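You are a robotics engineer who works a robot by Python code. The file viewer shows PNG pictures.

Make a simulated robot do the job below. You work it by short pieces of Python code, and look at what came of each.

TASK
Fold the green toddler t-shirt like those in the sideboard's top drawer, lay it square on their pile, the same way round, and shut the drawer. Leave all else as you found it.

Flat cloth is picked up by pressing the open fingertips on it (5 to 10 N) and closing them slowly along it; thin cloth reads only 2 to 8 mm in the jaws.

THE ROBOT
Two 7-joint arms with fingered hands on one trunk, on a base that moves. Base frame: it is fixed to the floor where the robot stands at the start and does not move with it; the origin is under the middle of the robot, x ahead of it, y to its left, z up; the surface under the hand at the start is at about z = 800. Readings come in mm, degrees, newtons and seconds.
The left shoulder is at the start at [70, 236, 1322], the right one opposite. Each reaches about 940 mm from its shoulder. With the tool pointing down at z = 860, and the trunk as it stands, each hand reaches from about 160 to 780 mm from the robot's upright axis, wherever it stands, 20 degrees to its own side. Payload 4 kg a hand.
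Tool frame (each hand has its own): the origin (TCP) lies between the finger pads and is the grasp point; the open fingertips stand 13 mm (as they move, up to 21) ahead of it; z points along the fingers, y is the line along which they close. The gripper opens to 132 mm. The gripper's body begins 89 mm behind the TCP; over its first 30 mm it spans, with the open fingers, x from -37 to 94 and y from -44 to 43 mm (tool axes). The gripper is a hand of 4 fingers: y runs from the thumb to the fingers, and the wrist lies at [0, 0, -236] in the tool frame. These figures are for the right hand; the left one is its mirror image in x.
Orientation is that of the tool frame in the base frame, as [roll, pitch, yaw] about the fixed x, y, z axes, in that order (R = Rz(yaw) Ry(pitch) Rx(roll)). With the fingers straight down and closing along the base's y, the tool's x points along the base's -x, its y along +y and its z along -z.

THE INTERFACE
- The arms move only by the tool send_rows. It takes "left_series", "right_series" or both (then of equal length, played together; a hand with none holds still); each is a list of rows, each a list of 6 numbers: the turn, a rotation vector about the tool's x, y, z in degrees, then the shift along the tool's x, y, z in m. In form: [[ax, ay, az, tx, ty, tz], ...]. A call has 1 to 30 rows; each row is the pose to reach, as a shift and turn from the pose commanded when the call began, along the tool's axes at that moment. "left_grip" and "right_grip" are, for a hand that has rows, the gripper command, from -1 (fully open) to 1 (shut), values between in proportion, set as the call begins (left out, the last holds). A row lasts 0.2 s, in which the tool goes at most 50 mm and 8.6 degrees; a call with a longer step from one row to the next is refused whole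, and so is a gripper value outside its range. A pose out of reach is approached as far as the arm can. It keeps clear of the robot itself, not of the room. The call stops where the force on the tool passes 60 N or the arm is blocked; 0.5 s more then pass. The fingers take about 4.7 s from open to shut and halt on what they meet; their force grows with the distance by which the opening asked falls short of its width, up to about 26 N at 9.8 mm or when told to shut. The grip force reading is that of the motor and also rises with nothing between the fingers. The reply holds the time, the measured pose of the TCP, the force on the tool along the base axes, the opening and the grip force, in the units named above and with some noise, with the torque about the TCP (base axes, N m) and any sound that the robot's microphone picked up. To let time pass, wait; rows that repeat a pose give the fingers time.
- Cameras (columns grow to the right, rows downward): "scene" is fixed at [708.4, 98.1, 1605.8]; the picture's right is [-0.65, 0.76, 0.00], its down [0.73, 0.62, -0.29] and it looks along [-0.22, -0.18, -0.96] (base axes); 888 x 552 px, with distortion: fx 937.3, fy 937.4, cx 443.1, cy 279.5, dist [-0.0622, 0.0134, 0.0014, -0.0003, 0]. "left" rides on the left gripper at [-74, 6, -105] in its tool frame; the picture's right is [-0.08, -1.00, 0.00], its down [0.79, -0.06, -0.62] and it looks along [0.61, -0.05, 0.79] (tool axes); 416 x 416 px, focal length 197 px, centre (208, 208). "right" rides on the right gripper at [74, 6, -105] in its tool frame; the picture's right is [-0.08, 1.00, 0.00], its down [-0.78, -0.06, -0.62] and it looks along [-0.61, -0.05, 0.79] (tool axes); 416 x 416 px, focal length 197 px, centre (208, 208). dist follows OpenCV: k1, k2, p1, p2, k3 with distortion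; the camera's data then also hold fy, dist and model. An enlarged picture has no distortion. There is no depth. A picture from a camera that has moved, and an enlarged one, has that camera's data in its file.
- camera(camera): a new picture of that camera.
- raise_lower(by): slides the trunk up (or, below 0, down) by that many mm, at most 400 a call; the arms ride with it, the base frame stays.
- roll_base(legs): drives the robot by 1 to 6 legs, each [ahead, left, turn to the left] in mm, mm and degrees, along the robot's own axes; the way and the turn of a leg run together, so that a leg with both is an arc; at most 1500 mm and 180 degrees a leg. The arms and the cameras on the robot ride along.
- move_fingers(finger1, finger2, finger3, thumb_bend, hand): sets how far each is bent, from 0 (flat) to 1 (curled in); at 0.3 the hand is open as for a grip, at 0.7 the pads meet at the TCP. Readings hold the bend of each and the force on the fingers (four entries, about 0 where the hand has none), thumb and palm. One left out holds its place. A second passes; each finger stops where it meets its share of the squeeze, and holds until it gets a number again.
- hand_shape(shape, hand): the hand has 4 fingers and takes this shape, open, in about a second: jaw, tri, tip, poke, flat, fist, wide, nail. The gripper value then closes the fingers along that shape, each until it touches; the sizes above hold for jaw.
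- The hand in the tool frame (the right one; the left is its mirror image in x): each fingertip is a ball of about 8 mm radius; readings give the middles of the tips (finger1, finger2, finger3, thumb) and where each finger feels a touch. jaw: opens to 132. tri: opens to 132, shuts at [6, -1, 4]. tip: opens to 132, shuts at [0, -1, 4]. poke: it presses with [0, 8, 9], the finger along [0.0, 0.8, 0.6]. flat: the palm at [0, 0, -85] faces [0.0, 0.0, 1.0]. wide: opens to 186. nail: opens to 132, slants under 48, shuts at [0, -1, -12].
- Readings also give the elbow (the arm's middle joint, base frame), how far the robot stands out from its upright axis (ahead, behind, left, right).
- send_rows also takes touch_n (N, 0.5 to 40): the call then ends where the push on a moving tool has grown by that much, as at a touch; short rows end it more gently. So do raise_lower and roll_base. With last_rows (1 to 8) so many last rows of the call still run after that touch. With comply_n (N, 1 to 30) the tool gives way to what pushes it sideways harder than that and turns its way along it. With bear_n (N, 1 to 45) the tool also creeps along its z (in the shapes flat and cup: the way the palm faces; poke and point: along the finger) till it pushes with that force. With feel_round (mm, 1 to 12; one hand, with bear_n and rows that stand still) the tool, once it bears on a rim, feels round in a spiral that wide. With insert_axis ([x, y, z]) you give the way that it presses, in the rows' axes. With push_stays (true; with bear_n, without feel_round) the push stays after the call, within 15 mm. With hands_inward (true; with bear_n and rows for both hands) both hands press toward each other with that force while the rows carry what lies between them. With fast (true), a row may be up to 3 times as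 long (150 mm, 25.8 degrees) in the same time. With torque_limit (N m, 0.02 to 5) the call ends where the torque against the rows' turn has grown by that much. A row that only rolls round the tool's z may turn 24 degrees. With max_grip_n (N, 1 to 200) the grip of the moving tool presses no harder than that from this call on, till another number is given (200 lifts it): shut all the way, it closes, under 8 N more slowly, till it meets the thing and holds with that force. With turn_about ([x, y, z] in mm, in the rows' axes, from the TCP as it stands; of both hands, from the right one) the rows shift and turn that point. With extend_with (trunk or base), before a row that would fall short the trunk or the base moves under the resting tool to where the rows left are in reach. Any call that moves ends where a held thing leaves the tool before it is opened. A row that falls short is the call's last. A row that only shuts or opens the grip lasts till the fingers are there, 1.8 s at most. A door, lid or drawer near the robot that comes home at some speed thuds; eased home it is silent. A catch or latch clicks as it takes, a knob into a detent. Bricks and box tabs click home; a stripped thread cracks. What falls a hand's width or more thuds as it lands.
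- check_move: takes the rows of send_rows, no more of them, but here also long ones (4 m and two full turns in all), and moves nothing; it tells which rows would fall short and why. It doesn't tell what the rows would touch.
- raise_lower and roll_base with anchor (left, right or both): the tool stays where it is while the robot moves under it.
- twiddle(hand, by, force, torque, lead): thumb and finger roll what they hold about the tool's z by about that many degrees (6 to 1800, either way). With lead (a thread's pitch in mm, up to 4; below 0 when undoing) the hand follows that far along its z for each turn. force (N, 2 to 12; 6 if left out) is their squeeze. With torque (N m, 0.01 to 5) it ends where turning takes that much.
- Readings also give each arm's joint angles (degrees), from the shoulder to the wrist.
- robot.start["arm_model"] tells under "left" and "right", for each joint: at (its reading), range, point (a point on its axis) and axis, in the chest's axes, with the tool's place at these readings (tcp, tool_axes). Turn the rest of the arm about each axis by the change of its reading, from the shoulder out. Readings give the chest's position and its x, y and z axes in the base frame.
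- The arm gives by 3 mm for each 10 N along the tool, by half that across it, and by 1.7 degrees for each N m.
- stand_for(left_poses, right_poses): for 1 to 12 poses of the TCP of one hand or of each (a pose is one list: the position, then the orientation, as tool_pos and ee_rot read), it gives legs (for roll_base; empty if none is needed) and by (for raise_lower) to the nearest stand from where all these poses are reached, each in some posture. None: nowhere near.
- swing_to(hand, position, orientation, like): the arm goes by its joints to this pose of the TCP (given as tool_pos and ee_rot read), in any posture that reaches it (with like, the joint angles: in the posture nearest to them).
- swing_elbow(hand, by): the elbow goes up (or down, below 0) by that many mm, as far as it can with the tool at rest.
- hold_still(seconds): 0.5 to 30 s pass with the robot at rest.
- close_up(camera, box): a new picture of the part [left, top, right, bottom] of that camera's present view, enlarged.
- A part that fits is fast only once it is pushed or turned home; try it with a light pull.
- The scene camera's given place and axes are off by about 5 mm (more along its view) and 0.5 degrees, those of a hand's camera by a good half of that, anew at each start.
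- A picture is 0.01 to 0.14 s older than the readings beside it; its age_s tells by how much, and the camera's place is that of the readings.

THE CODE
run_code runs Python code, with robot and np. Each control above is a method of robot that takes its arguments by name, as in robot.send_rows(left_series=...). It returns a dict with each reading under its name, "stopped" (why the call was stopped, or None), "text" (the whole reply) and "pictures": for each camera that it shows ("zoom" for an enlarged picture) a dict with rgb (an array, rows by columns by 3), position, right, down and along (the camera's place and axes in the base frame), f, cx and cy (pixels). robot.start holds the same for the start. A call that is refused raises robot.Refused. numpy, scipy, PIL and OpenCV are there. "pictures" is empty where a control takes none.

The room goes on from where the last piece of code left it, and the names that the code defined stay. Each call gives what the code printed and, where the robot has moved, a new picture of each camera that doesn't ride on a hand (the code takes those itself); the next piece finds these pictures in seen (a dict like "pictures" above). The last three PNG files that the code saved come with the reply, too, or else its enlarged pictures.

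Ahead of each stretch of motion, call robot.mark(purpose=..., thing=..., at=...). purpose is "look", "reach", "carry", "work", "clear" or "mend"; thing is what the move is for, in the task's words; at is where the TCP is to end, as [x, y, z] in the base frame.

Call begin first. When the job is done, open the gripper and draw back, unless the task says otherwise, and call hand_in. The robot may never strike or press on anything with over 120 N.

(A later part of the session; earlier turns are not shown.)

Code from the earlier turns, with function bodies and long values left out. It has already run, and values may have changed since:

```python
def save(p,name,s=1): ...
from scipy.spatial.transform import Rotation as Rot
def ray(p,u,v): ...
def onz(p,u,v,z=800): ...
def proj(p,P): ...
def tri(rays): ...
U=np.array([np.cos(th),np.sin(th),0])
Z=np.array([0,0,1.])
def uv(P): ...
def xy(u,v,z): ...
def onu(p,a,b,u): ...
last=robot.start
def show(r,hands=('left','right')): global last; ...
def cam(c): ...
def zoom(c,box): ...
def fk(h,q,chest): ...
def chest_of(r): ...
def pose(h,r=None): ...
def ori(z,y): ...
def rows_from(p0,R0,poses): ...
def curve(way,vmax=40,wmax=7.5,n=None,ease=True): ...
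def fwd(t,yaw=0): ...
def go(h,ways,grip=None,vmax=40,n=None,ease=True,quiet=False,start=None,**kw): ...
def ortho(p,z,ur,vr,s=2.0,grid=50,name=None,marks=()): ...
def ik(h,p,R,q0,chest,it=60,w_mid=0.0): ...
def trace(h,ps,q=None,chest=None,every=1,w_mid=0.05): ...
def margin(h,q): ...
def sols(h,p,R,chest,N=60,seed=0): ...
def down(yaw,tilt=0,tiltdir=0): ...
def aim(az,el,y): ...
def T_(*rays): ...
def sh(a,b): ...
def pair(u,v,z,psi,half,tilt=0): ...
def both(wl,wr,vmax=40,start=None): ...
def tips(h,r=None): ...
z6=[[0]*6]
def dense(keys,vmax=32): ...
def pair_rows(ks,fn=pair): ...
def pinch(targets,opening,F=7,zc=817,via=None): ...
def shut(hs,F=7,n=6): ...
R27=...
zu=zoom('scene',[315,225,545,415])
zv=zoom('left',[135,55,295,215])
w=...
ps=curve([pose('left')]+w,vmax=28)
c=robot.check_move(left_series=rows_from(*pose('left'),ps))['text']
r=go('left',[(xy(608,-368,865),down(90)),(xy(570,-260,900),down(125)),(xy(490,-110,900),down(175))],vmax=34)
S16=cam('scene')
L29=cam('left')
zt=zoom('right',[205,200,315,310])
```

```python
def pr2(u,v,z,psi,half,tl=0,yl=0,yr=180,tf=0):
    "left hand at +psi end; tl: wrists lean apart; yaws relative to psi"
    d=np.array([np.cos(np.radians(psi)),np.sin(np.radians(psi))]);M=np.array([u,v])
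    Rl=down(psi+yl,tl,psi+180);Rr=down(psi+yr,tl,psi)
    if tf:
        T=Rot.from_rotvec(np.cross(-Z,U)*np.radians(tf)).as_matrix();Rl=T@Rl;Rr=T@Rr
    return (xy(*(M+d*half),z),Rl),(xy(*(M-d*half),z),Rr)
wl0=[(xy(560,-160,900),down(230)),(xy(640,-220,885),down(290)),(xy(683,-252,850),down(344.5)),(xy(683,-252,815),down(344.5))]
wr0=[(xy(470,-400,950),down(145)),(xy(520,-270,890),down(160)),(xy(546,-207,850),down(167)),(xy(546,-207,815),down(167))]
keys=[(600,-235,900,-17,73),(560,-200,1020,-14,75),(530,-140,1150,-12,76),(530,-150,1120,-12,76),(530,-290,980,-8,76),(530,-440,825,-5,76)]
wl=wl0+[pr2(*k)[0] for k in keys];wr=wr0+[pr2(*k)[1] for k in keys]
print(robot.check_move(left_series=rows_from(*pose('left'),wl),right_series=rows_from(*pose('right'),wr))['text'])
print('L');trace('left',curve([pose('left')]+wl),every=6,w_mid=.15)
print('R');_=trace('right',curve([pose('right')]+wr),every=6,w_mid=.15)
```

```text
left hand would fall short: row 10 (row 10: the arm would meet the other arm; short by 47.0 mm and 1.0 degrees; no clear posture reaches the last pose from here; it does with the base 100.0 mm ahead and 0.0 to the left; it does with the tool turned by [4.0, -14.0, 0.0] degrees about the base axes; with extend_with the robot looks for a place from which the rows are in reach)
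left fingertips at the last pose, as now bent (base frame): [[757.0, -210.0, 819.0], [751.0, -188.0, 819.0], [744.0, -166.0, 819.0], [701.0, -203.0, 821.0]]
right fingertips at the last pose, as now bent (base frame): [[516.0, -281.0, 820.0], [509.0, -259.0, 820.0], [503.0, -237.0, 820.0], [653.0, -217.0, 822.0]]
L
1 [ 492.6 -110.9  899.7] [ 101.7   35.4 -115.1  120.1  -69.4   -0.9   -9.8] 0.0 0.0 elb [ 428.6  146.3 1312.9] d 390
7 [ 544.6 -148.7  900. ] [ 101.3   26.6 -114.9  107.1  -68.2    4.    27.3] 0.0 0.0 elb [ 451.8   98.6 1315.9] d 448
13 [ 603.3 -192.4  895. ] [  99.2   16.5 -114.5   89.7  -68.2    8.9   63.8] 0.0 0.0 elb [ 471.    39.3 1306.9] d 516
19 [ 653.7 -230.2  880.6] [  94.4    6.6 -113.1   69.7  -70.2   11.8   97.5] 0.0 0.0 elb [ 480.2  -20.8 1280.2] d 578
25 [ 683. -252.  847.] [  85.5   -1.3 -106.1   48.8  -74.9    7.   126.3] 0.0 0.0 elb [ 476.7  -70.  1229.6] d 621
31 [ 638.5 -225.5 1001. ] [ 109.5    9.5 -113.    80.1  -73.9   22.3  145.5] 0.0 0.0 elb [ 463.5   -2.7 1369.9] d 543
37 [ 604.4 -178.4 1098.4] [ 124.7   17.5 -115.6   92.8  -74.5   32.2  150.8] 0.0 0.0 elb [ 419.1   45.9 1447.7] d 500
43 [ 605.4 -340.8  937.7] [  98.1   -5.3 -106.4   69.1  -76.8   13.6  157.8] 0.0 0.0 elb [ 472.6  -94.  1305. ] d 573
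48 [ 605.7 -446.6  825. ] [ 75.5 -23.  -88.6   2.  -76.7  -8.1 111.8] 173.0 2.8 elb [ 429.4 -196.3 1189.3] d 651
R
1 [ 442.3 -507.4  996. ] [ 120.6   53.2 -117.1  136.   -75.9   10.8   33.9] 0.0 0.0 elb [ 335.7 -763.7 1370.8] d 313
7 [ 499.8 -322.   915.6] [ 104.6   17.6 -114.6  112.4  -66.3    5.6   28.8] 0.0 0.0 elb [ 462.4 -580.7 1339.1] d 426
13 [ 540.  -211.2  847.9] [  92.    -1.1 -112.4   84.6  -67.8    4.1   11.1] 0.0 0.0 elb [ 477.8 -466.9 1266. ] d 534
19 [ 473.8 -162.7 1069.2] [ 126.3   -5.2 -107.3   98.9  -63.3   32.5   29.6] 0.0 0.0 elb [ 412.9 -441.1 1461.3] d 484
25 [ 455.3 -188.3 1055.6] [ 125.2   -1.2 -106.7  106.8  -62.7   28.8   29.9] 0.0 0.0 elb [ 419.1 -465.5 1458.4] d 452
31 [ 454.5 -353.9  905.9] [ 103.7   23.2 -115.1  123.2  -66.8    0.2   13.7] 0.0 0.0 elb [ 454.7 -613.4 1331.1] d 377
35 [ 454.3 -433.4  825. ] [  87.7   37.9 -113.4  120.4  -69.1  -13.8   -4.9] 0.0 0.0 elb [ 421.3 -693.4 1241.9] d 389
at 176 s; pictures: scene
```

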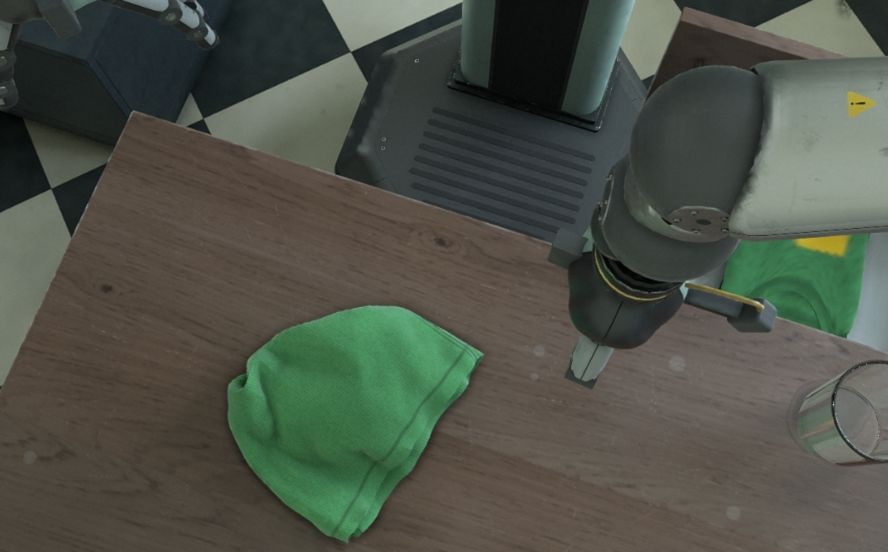

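```python
wl0=[(xy(560,-150,900),down(140)),(xy(650,-225,880),down(95)),(xy(683.5,-251.5,850),down(74)),(xy(683.5,-251.5,815),down(74))]
wr0=[(xy(470,-400,950),down(115)),(xy(515,-270,890),down(90)),(xy(537.5,-210,850),down(77)),(xy(537.5,-210,815),down(77))]
def pr3(u,v,z,psi,half,tl=0,tf=0): return pr2(u,v,z,psi,half,tl,90,90,tf)
keys=[(605,-240,900,-16,76),(575,-265,1020,5,78),(490,-280,1150,50,80),(375,-285,1130,90,80),(375,-285,1060,90,80),(470,-285,1040,90,80),(700,-285,850,90,80),(740,-285,823,90,80)]
wl=wl0+[pr3(*k)[0] for k in keys];wr=wr0+[pr3(*k)[1] for k in keys]
print(robot.check_move(left_series=rows_from(*pose('left'),wl),right_series=rows_from(*pose('right'),wr))['text'])
# later close-spaced poses
for half,tl in [(60,0),(58,8),(55,12),(50,15)]:
    keys=[(600,-280,900,90,80,0),(740,-280,815,90,half,tl),(600,-280,920,90,half,tl),(450,-280,830,90,half,tl)]
    wl=wl0[:3]+[pr3(605,-240,900,-16,76)[0]]+[pr3(*k)[0] for k in keys];wr=wr0[:3]+[pr3(605,-240,900,-16,76)[1]]+[pr3(*k)[1] for k in keys]
    print(half,tl,robot.check_move(left_series=rows_from(*pose('left'),wl),right_series=rows_from(*pose('right'),wr))['text'].split('left fingertips')[0])
```

```text
right hand would fall short: row 3 (row 3: the arm would meet the other arm; short by 34.0 mm and 5.0 degrees; another posture of the arm reaches the last pose; with extend_with the robot looks for a place from which the rows are in reach)
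left fingertips at the last pose, as now bent (base frame): [[732.0, 91.0, 817.0], [741.0, 69.0, 817.0], [749.0, 48.0, 817.0], [789.0, 88.0, 819.0]]
right fingertips at the last pose, as now bent (base frame): [[761.0, -118.0, 817.0], [752.0, -97.0, 817.0], [744.0, -76.0, 817.0], [892.0, -42.0, 819.0]]
60 0 left hand would fall short: row 6 (row 6: the arm would meet the other arm; short by 12.0 mm and 0.0 degrees; another posture of the arm reaches the last pose; with extend_with the robot looks for a place from which the rows are in reach)
right hand would fall short: row 3, 6 (row 3: the arm would meet the other arm; short by 34.0 mm and 5.0 degrees; another posture of the arm reaches the last pose; with extend_with the robot looks for a place from which the rows are in reach)

58 8 right hand would fall short: row 3, 5 (row 3: the arm would meet the other arm; short by 34.0 mm and 5.0 degrees; another posture of the arm reaches the last pose; with extend_with the robot looks for a place from which the rows are in reach)

55 12 right hand would fall short: row 3, 5 (row 3: the arm would meet the other arm; short by 34.0 mm and 5.0 degrees; another posture of the arm reaches the last pose; with extend_with the robot looks for a place from which the rows are in reach)

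50 15 right hand would fall short: row 3, 5 (row 3: the arm would meet the other arm; short by 34.0 mm and 5.0 degrees; another posture of the arm reaches the last pose; with extend_with the robot looks for a place from which the rows are in reach)
at 176 s; pictures: scene
```

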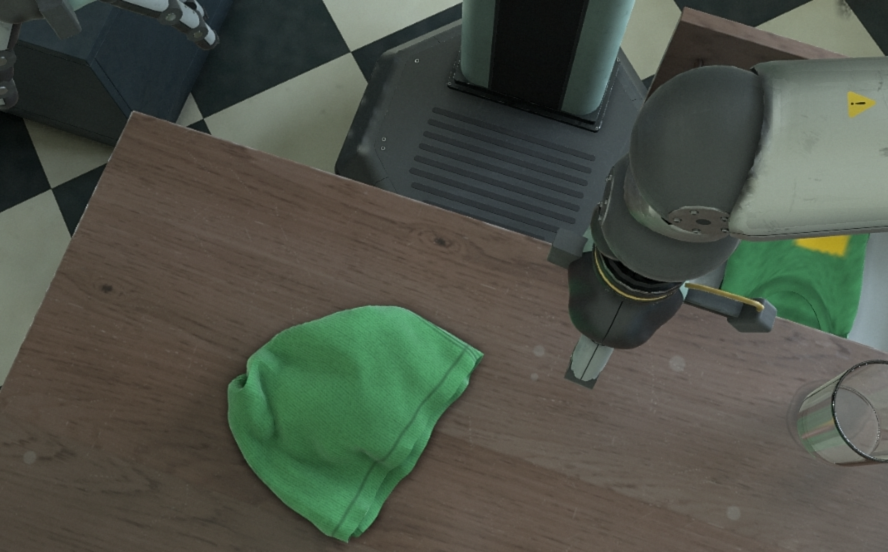

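```python
def pr4(u,v,z,psi,half,tl=0,tr=0,tf=0):
    d=np.array([np.cos(np.radians(psi)),np.sin(np.radians(psi))]);M=np.array([u,v])
    Rl=down(psi+90,tl,psi+180);Rr=down(psi+90,tr,psi)
    if tf:
        T=Rot.from_rotvec(np.cross(-Z,U)*np.radians(tf)).as_matrix();Rl=T@Rl;Rr=T@Rr
    return (xy(*(M+d*half),z),Rl),(xy(*(M-d*half),z),Rr)
for tl,tr in [(6,18),(8,24),(10,30)]:
    RA=down(74,tl,164);RB=down(77,tr,-13)
    wl0=[(xy(560,-150,900),down(140)),(xy(650,-225,880),down(95,tl/2,164)),(xy(683.5,-251.5,850),RA),(xy(683.5,-251.5,815),RA)]
    wr0=[(xy(470,-400,950),down(115)),(xy(515,-280,890),down(90,tr*.7,-13)),(xy(537.5,-210,850),RB),(xy(537.5,-210,815),RB)]
    keys=[(605,-240,900,-16,76,tl,tr),(575,-265,1020,10,78,tl,tr*.7),(490,-280,1150,50,80,6,8),(375,-285,1130,90,80,4,4),(375,-285,1060,90,80,4,4),(470,-285,1040,90,80,4,4),(700,-285,850,90,80,4,4),(740,-285,823,90,80,4,4)]
    wl=[pose('left')]+wl0+[pr4(*k)[0] for k in keys];wr=[pose('right')]+wr0+[pr4(*k)[1] for k in keys]
    def mid(W):
        o=[]
        for a,b in zip(W[:-1],W[1:]): o+=curve([a,b],n=2,ease=False)
        return o
    print(tl,tr,robot.check_move(left_series=rows_from(*pose('left'),mid(wl)),right_series=rows_from(*pose('right'),mid(wr)))['text'].split('left fingertips')[0])
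```

```text
6 18 every row is in reach

8 24 every row is in reach

10 30 left hand would fall short: row 7, 8 (row 7: the arm would meet the other arm; short by 12.0 mm and 0.0 degrees; another posture of the arm reaches the last pose; with extend_with the robot looks for a place from which the rows are in reach)
at 176 s; pictures: scene
```

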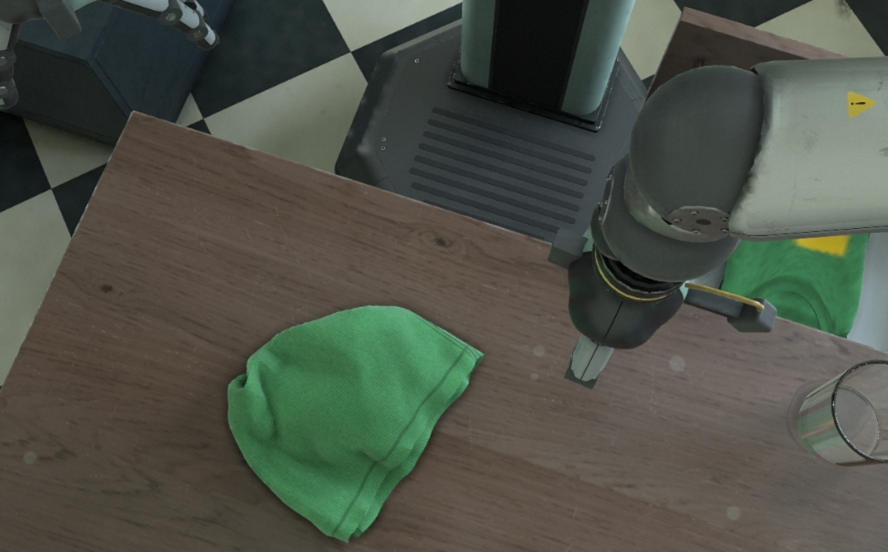

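```python
p=cam('scene'); save(p,'s.png',1)
ortho(p,803,(400,800),(-560,0),s=1.6,name='o.png')
pl=cam('left'); save(pl,'l.png',2)
```

```text
at 176 s; pictures: s.png, o.png, l.png
```

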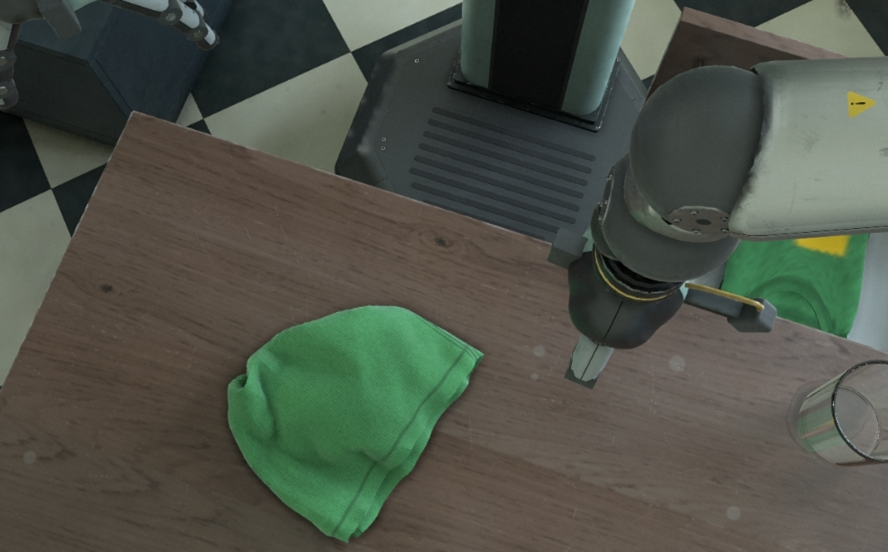

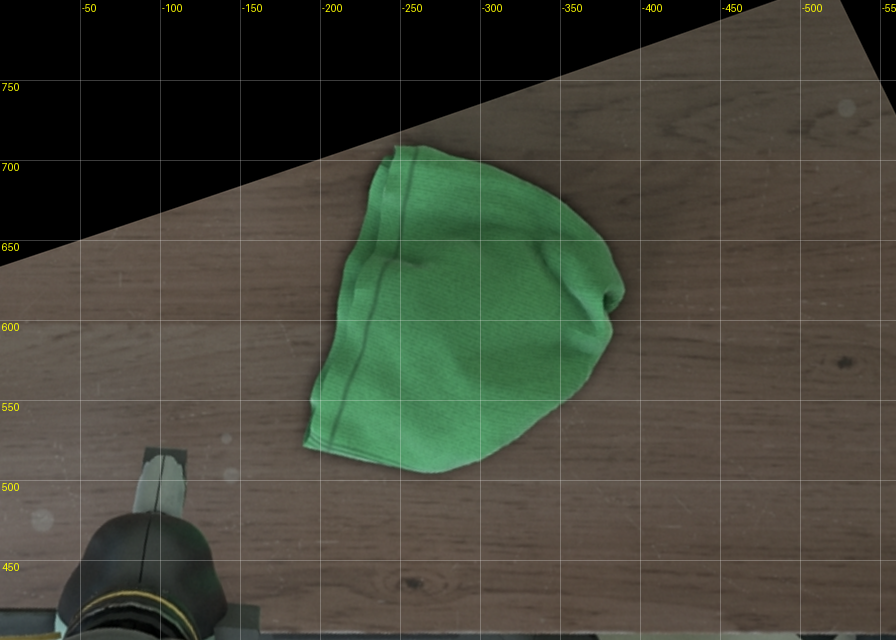

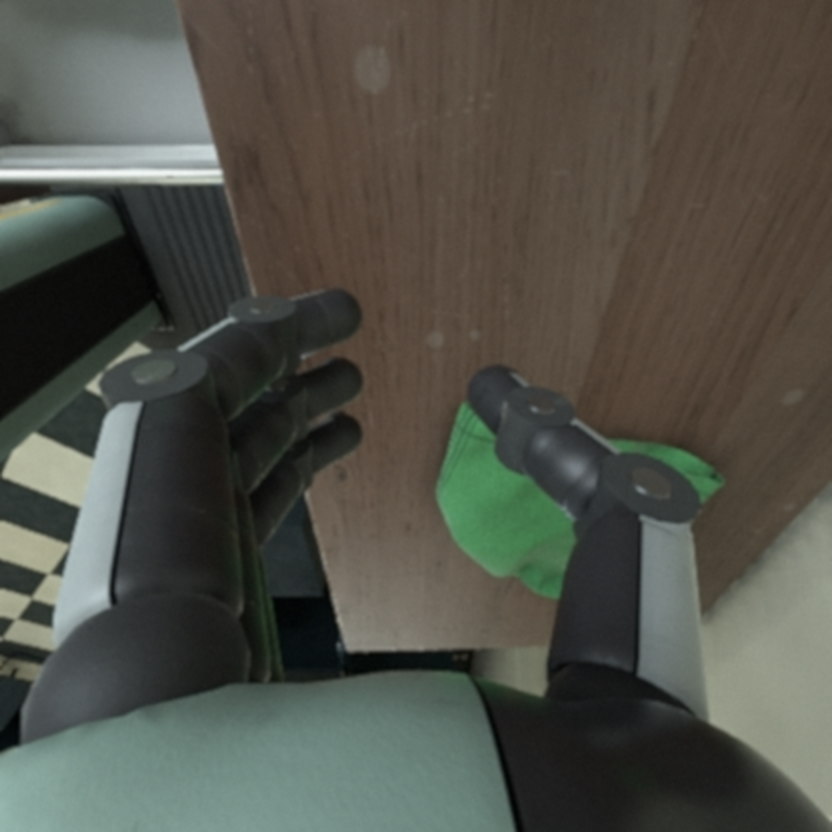

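```python
z=zoom('scene',[200,270,510,552]); save(z,'z.png',1)
print(z['rgb'].shape)
ortho(z,803,(490,730),(-410,-170),s=4,name='o.png',marks=[(683.5,-251.5),(537.5,-210)])
```

```text
(549, 888, 3)
at 176 s; pictures: z.png, o.png
```

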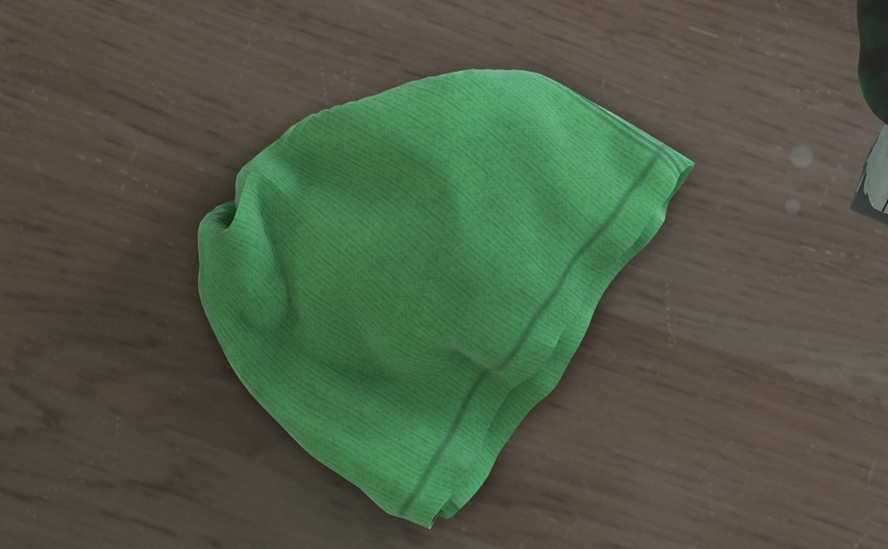

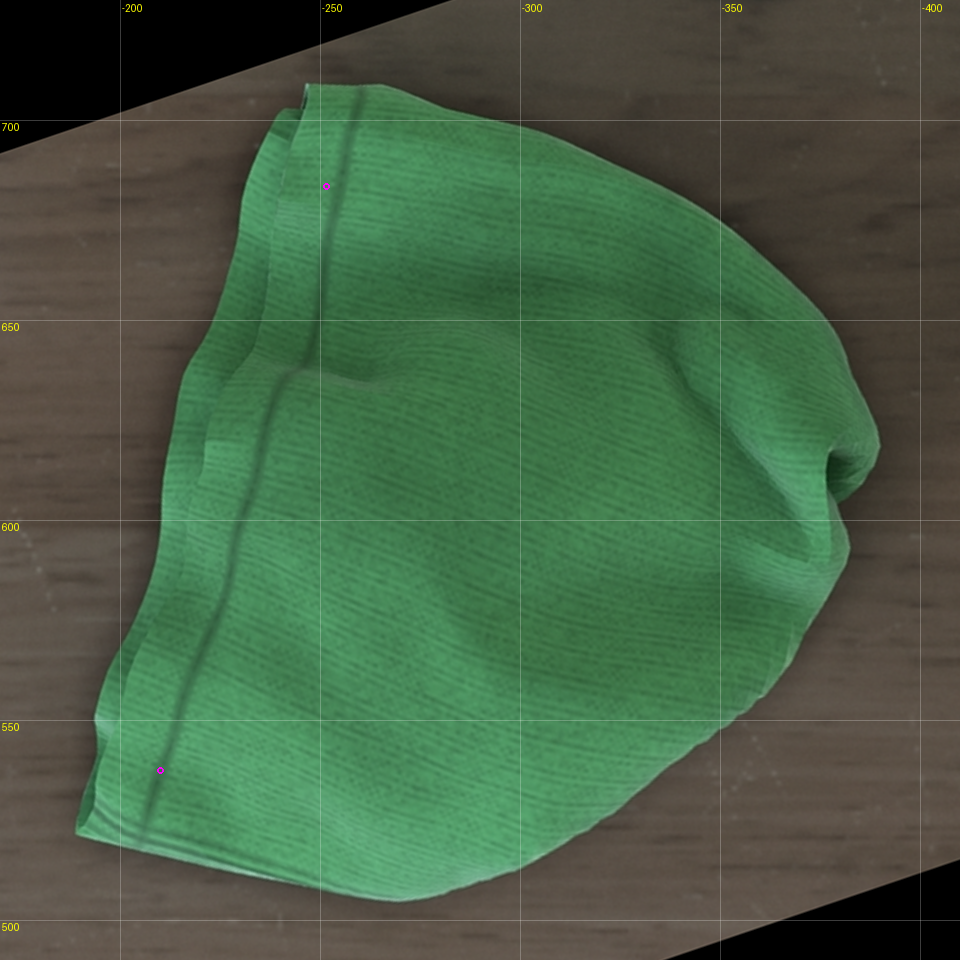

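```python
robot.mark(purpose='mend',thing='hem corners of the green t-shirt',at=xy(683.5,-251.5,814).tolist())
r=robot.hand_shape(shape='tip',hand='left');r=robot.hand_shape(shape='tip',hand='right');show(r)
print(r['left_fingertips'],r['right_fingertips'])
RA=down(74,6,164);RB=down(77,18,-13)
wl=[(xy(560,-150,900),down(140)),(xy(650,-225,880),down(95)),(xy(683.5,-251.5,832),RA)]
wr=[(xy(470,-400,950),down(115)),(xy(515,-280,890),down(90,13,-13)),(xy(537.5,-210,832),RB)]
a=both(wl,wr,vmax=35)
c=robot.check_move(**a)['text'];print(c,len(a['left_series']))
if c.startswith('every'):
    r=robot.send_rows(**a,left_grip=1-30/66,right_grip=1-24/66);show(r)
    print(r['left_fingertips'],r['right_fingertips'])
    print(tips('left'),tips('right'))
    save(cam('left'),'l.png',2);save(cam('right'),'r.png',2)
```

```text
t 177.7 stopped None base [152.8, -226.7, 21.2] chest z 1265.1
left uvz [ 489.7 -109.3  899.6] rot [-179.8    0.   -73.6] F(uvz) [ 0.  -0.2  0. ] open 131.3 grip 0.0 q [ 102.1   36.  -115.3  121.8  -69.4   -1.4  -11.5] elb [ 428.1  149.2 1315. ]
right uvz [ 440.  -519.5 1000.7] rot [-179.8    0.  -113.7] F(uvz) [ 0.4 -0.5  0.1] open 131.5 grip 0.1 q [ 123.9   55.2 -119.2  137.6  -76.    11.8   33.9] elb [ 323.2 -772.9 1375.8]
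[[-23.2, 102.3, -11.7], [0.6, 74.2, 4.4], [23.0, 100.9, -11.2], [-0.4, -75.6, 3.6]] [[22.3, 99.3, -10.5], [0.0, 74.1, 5.1], [-23.1, 100.5, -9.9], [-0.2, -75.8, 2.5]]
every row is in reach
left fingertips at the last pose, as now bent (base frame): [[742.0, 120.0, 841.0], [721.0, 89.0, 827.0], [697.0, 114.0, 845.0], [735.0, -60.0, 828.0]]
right fingertips at the last pose, as now bent (base frame): [[537.0, 95.0, 833.0], [567.0, 74.0, 826.0], [580.0, 103.0, 848.0], [588.0, -74.0, 829.0]] 16
t 181.4 stopped None base [152.8, -226.7, 21.3] chest z 1265.3
left uvz [ 684.3 -251.3  831.9] rot [-179.8   -6.4 -174.6] F(uvz) [ 0.1 -0.2  0.1] open 29.9 grip 0.0 q [  91.1  -11.2 -135.1   42.8  -61.4   36.8 -135.1] elb [ 469.9 -121.9 1250. ]
right uvz [ 536.5 -209.9  831.3] rot [-179.8   17.9 -171.4] F(uvz) [ 0.8  0.7 -1.2] open 25.1 grip 0.0 q [  92.7   -7.3 -117.7   94.3  -69.6  -15.9  114.9] elb [ 473.  -431.4 1266.9]
[[-22.8, 103.1, -13.5], [-0.3, 22.1, 4.7], [23.0, 100.9, -11.2], [0.2, -24.8, 4.2]] [[23.5, 103.2, -12.9], [0.1, 20.3, 4.8], [-23.0, 98.8, -9.3], [0.4, -22.1, 3.2]]
[[ 735.9 -158.8  842.4]
 [ 690.1 -230.   827.1]
 [ 691.3 -148.3  845.2]
 [ 676.8 -275.   827.8]] [[ 533.8 -103.4  836. ]
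 [ 542.4 -190.5  826.6]
 [ 577.  -117.8  846.9]
 [ 532.2 -231.6  828.2]]
at 181 s; pictures: scene, l.png, r.png
```

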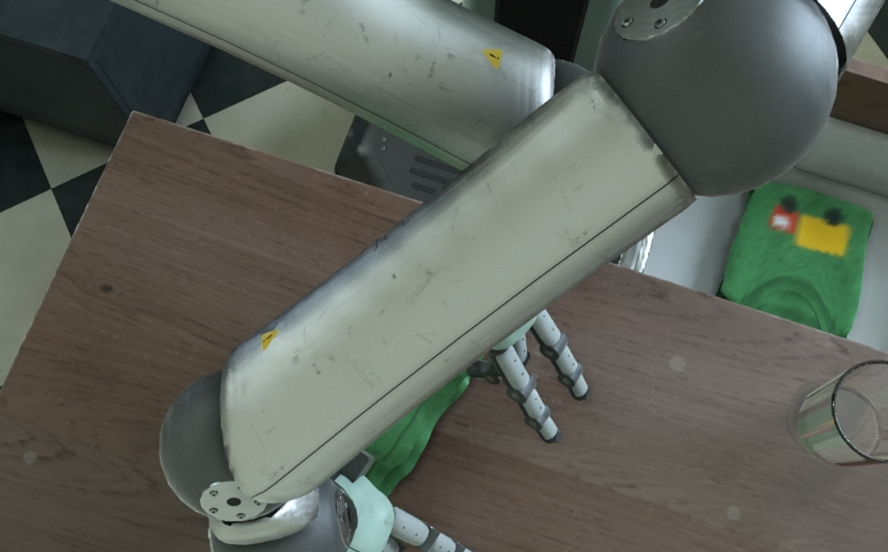

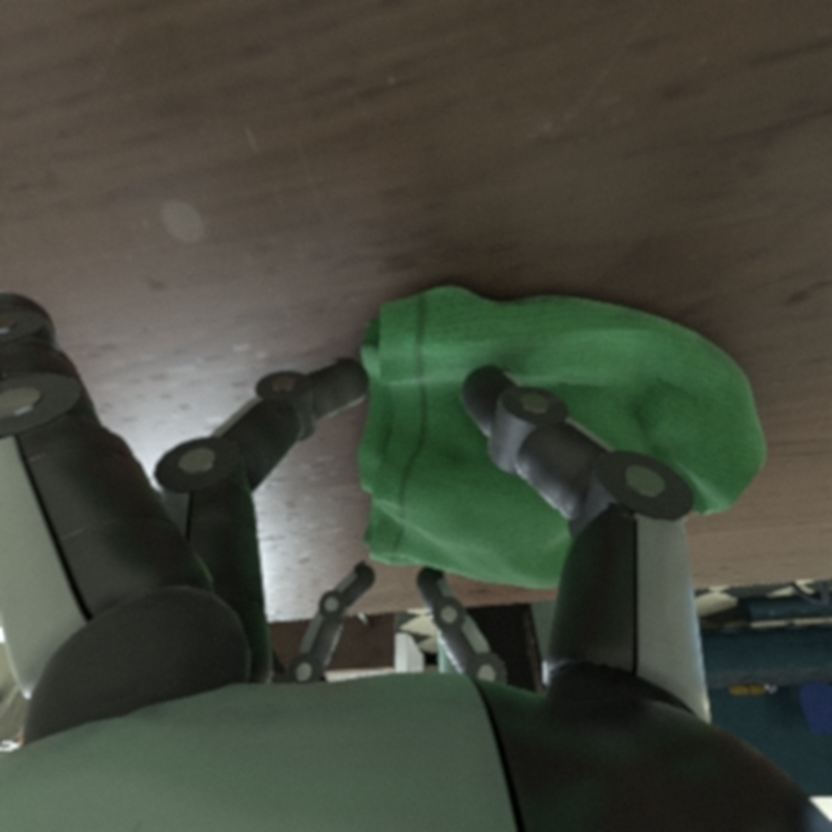

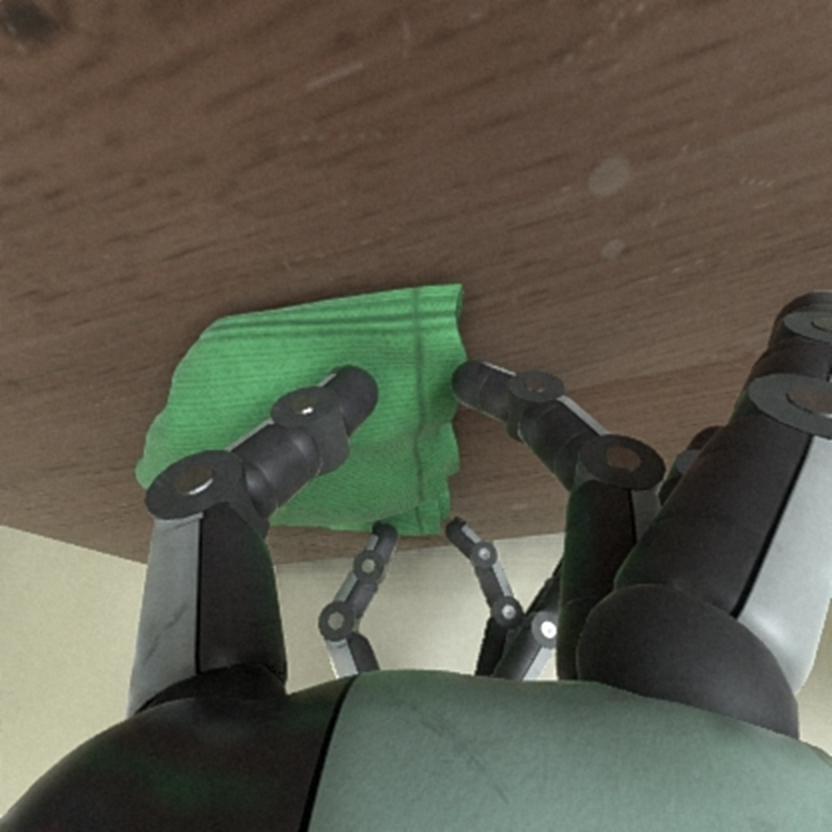

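```python
a={}
for h,(u,v,R) in {'left':(687,-253,RA),'right':(537.5,-210,RB)}.items():
    rr=rows_from(*pose(h),curve([pose(h),(xy(u,v,817),R)],n=3));a[h+'_series']=rr+[rr[-1]]*4
r=robot.send_rows(**a,bear_n=7);show(r)
print(tips('left'),tips('right'))
r=shut(['left','right'])
save(cam('left'),'l.png',2);save(cam('right'),'r.png',2)
```

```text
t 183.3 stopped None base [152.8, -226.7, 21.3] chest z 1265.5
left uvz [ 687.  -252.5  814. ] rot [-179.7   -5.9 -174.6] F(uvz) [-1.5  0.9  8.6] open 28.9 grip 0.1 q [  88.3  -13.  -137.9   38.4  -59.4   38.3 -135.3] elb [ 465.4 -130.9 1233. ]
right uvz [ 539.  -210.4  813.3] rot [-179.6   18.1 -171.8] F(uvz) [ 0.6 -0.6  8.8] open 25.0 grip 0.0 q [  90.5   -7.9 -119.    91.6  -68.3  -17.   113.5] elb [ 472.3 -428.9 1254. ]
[[ 738.6 -159.9  824.5]
 [ 692.9 -231.2  809.2]
 [ 693.9 -149.4  827. ]
 [ 679.6 -274.9  810.2]] [[ 537.2 -103.8  817.6]
 [ 545.  -191.   808.6]
 [ 580.3 -118.5  828.6]
 [ 534.4 -230.8  810.1]]
t 186.7 stopped None base [152.8, -226.7, 21.2] chest z 1265.6
left uvz [ 687.4 -253.3  813.9] rot [ 180.    -5.8 -174.5] F(uvz) [-0.2 -0.8  6.4] open 1.7 grip 25.8 q [  88.4  -13.  -137.7   38.8  -59.5   37.9 -135.1] elb [ 466.3 -131.2 1233. ]
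right uvz [ 539.  -211.   814.7] rot [ 180.    18.1 -171.9] F(uvz) [ 0.9 -1.3  6.2] open 0.0 grip 26.3 q [  90.6   -7.5 -118.8   92.1  -68.4  -17.2  113.7] elb [ 473.3 -431.4 1254. ]
[[-23.0, 81.3, 1.9], [0.8, 3.9, 5.2], [23.1, 86.9, 0.1], [0.1, -14.5, 3.2]]
[[23.2, 78.9, 3.5], [0.2, 4.6, 6.0], [-23.8, 81.1, 1.8], [0.7, -12.2, 3.8]]
at 187 s; pictures: scene, l.png, r.png
```

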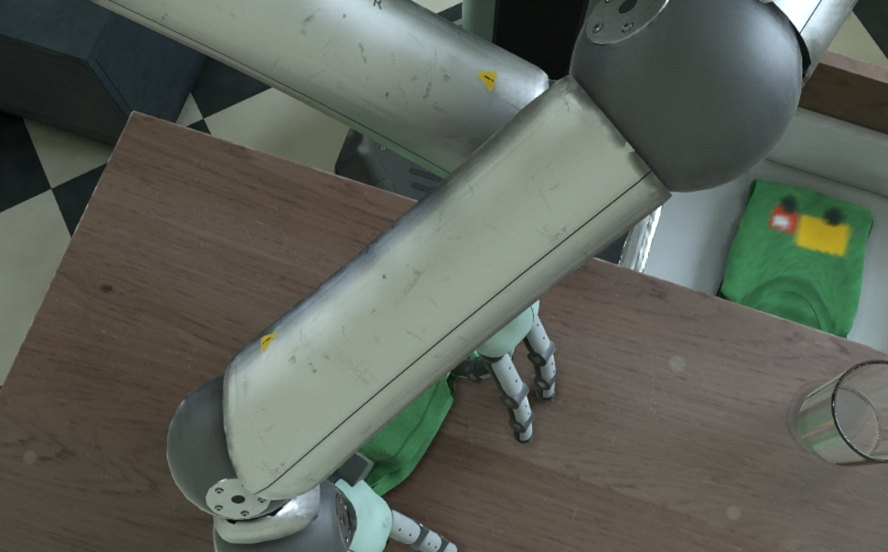

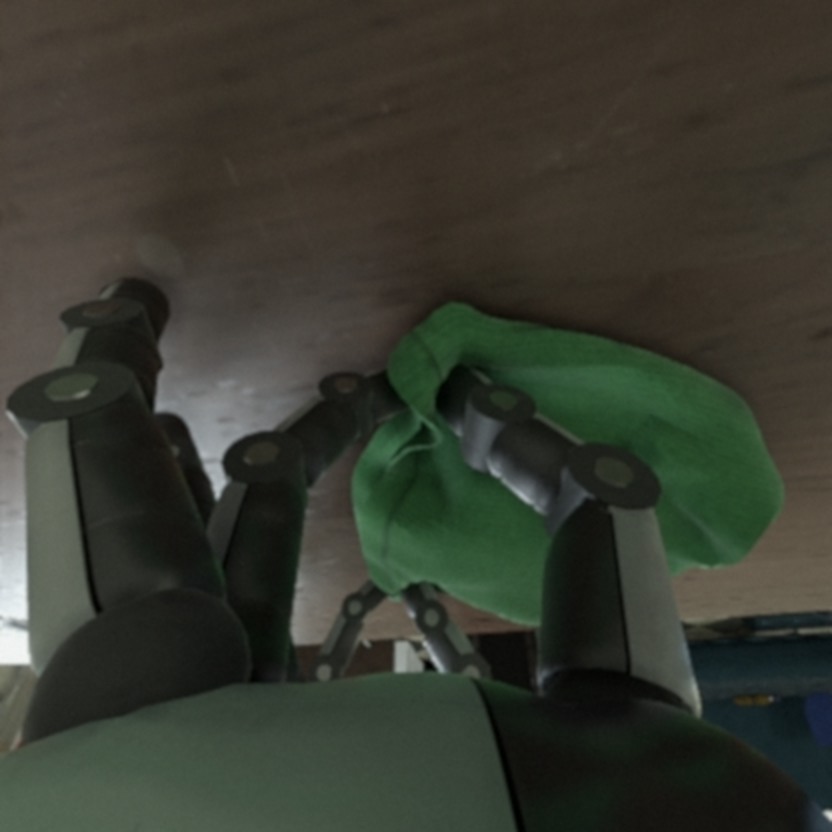

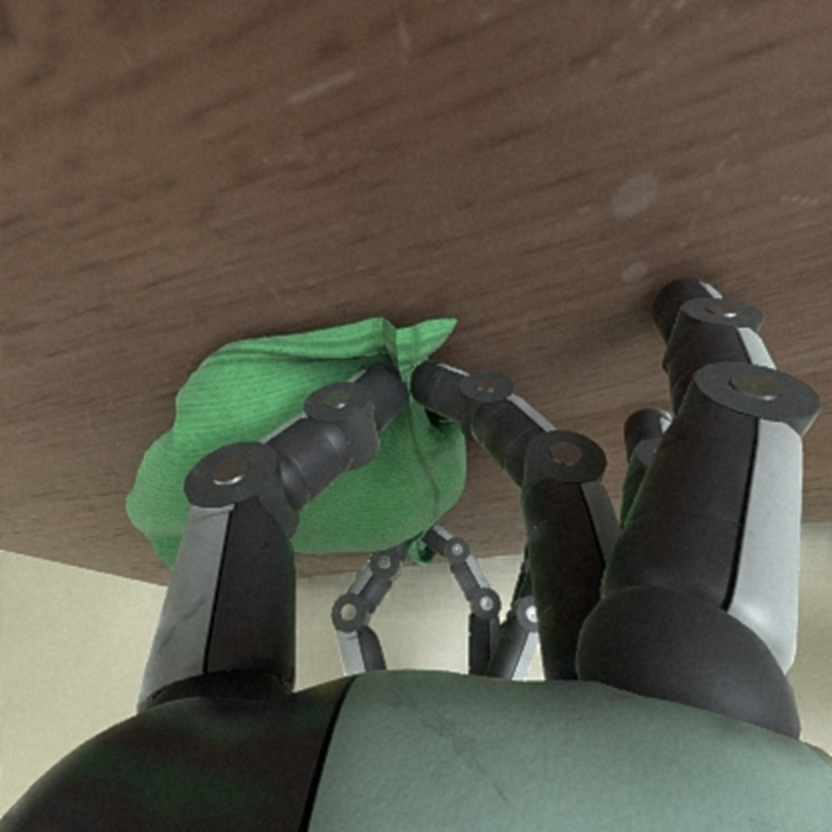

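```python
pL,pR=uv(pose('left')[0]),uv(pose('right')[0]);M=(pL+pR)/2;d=pL-pR
psi0=np.degrees(np.arctan2(d[1],d[0]));h0=np.hypot(*d[:2])/2;print(M,psi0,h0)
keys=[(M[0],M[1],M[2],psi0,h0,6,18),(608,-240,900,-16,78,6,18),(575,-265,1020,10,80,6,13),(490,-280,1150,50,82,6,8),(440,-285,1175,90,83,4,4)]
ks=dense(keys,vmax=30)
a=pair_rows(ks,fn=pr4);c=robot.check_move(**a)['text'];print(c[:300],len(ks))
if c.startswith('every'):
    robot.mark(purpose='mend',thing='green t-shirt: hang it out by the hem',at=xy(440,-202,1175).tolist())
    r=robot.send_rows(**a);show(r)
    save(cam('left'),'l.png',2);save(cam('right'),'r.png',2)
```

```text
[ 613.2 -232.1  814.3] -15.89630328413478 77.1556867638413
every row is in reach
left fingertips at the last pose, as now bent (base frame): [[398.0, -37.0, 1167.0], [477.0, -30.0, 1166.0], [408.0, -82.0, 1173.0], [494.0, -24.0, 1168.0]]
right fingertips at the last pose, as now bent (base frame): [[480.0, -232.0, 1168.0], [541.0, -183.0, 1166.0], [462.0, - 23
t 192.0 stopped None base [152.8, -226.7, 21.2] chest z 1266.1
left uvz [ 438.1 -201.1 1171.1] rot [-179.7   -3.8  -68.6] F(uvz) [ 0.1 -0.4 -0.3] open 1.7 grip 26.3 q [137.   28.8 -99.5 125.2 -71.4  40.1  11.4] elb [ 355.   108.  1496.2]
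right uvz [ 441.4 -368.4 1171.6] rot [179.9   4.2 -68.4] F(uvz) [ 0.2 -0.8  0.1] open 0.0 grip 12.0 q [ 141.1   33.6 -105.2  127.1  -69.6   41.6    6.7] elb [ 330.1 -670.9 1499.1]
at 193 s; pictures: scene, l.png, r.png
```

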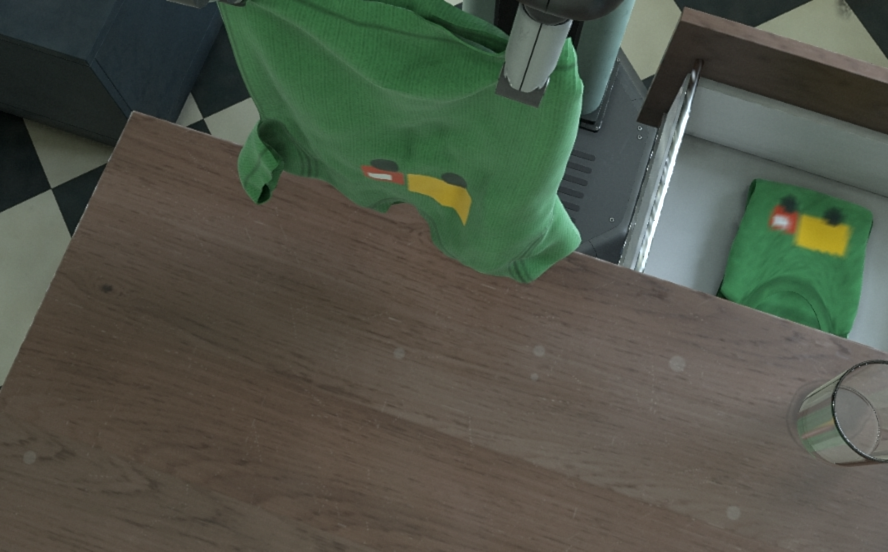

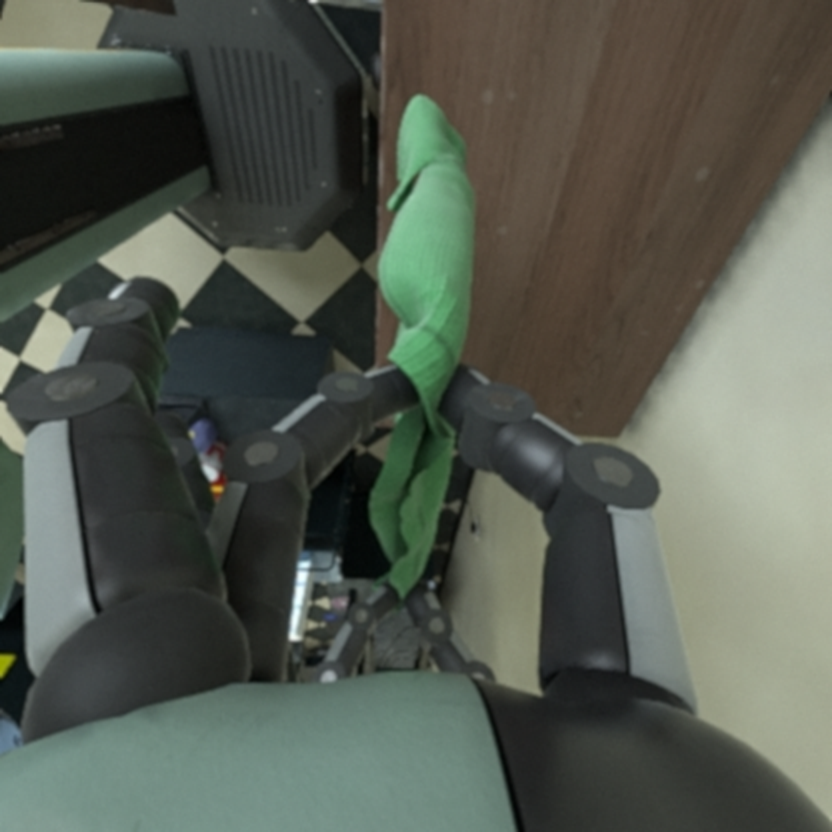

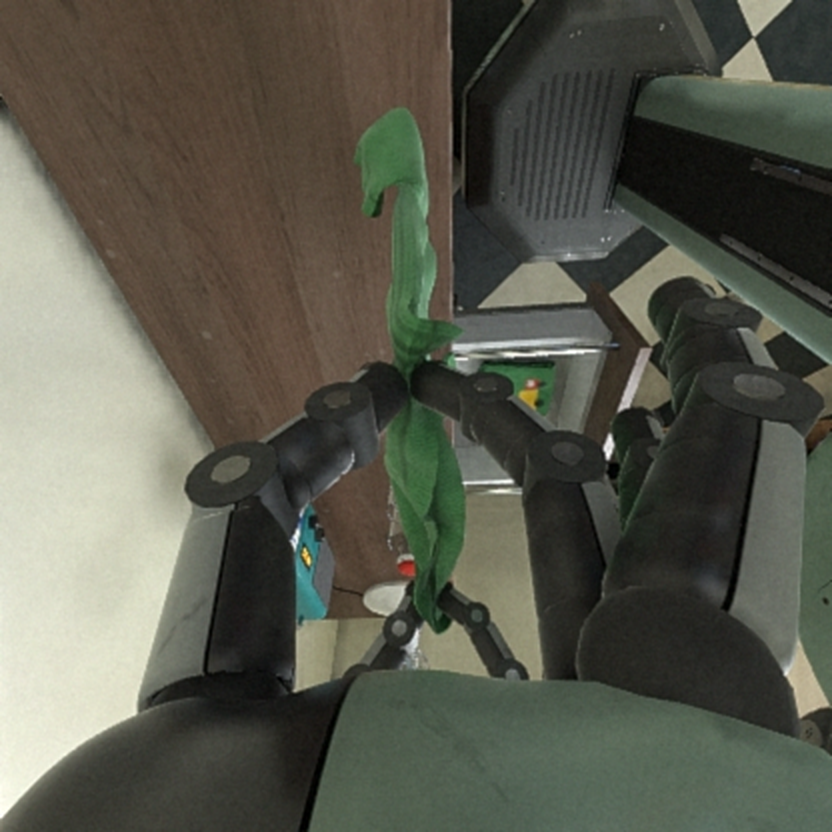

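```python
print(last['text'][:2500])
z=zoom('scene',[180,0,640,300]); save(z,'z.png',1)
z=zoom('right',[140,130,280,330]); save(z,'z2.png',1)
z=zoom('left',[140,130,280,330]); save(z,'z3.png',1)
```

```text
clock: 192.0
left_tool_pos: [481.3, -27.4, 1171.1]
left_ee_rot: [-179.7, -3.8, -68.6]
left_ft_force: [0.2, -0.3, -0.3]
left_wrist_torque: [0.05, 0.04, -0.02]
left_opening: 1.7
left_grip_force: 26.3
left_shape: tip
left_bend: [0.27, 0.72, 0.16, 0.67]
left_finger forces: [0.1, 0.0, 0.1, 0.0, 0.0, 0.0]
left_fingertips: [[-23.1, 78.1, 2.7], [0.2, 3.4, 4.7], [23.1, 86.9, 0.1], [0.1, -14.5, 3.2]]
left_joint angles: [137.0, 28.8, -99.5, 125.2, -71.4, 40.1, 11.4]
left_elbow: [291.1, 230.1, 1496.2]
right_tool_pos: [545.4, -181.9, 1171.6]
right_ee_rot: [179.9, 4.2, -68.4]
right_ft_force: [0.5, -0.7, 0.1]
right_wrist_torque: [0.12, 0.09, -0.01]
right_opening: 0.0
right_grip_force: 12.0
right_shape: tip
right_bend: [0.27, 0.71, 0.27, 0.7]
right_finger forces: [0.0, 0.0, 0.0, 0.0, 0.1, 0.1]
right_fingertips: [[22.6, 78.0, 2.9], [0.1, 6.1, 6.3], [-23.3, 76.6, 4.5], [0.7, -12.2, 3.8]]
right_joint angles: [141.1, 33.6, -105.2, 127.1, -69.6, 41.6, 6.7]
right_elbow: [552.1, -504.2, 1499.1]
left joints allow a turn about the tool's z of: [190.0, -160.0]
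right joints allow a turn about the tool's z of: [160.0, -180.0]
trunk travel left (down, up): [-745.0, 195.0]
robot x, y, heading: [152.8, -226.7, 21.2]
stands out: [440.0, 290.0, 440.0, 480.0]
chest position: [158.9, -224.5, 1266.1]
chest axes: [[0.932, 0.3624, -0.0028], [-0.3624, 0.932, 0.0001], [0.0026, 0.0009, 1.0]]
at 195 s; pictures: z.png, z2.png, z3.png
```

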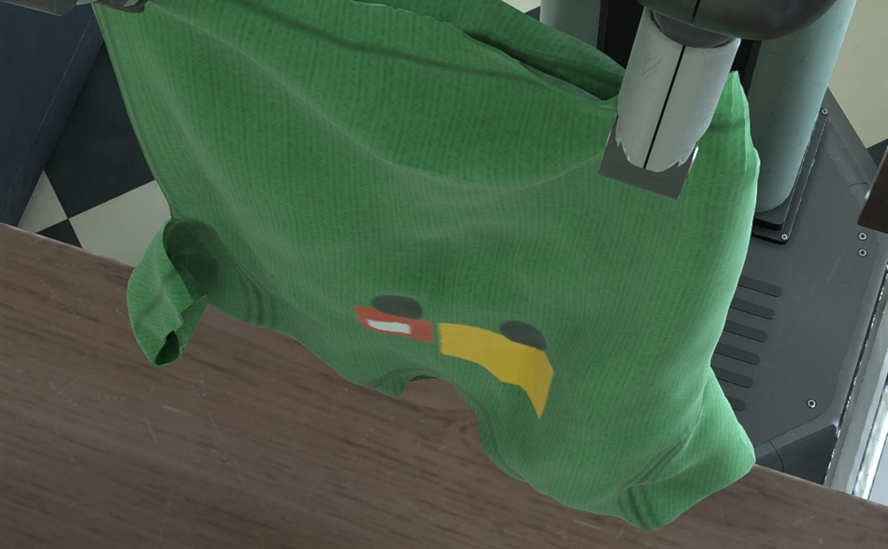

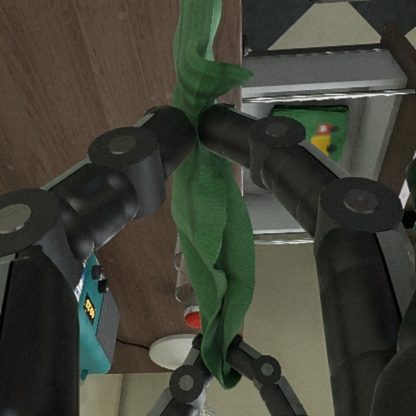

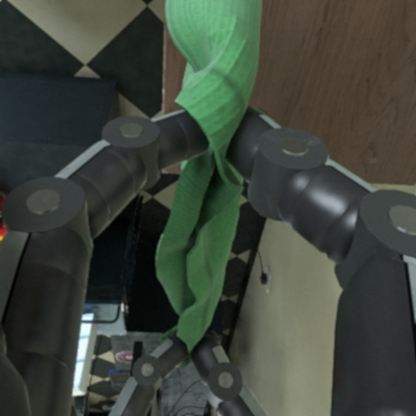

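```python
S=cam('scene');Rr_=cam('right');Ll_=cam('left')
zr=zoom('right',[160,40,240,130]);save(zr,'z2.png',2)
zl=zoom('left',[170,35,260,135]);save(zl,'z3.png',2)
zs=zoom('scene',[210,90,370,230]);save(zs,'z.png',1)
print(zr['rgb'].shape,zl['rgb'].shape,zs['rgb'].shape)
```

```text
(416, 416, 3) (416, 416, 3) (549, 888, 3)
at 195 s; pictures: z2.png, z3.png, z.png
```

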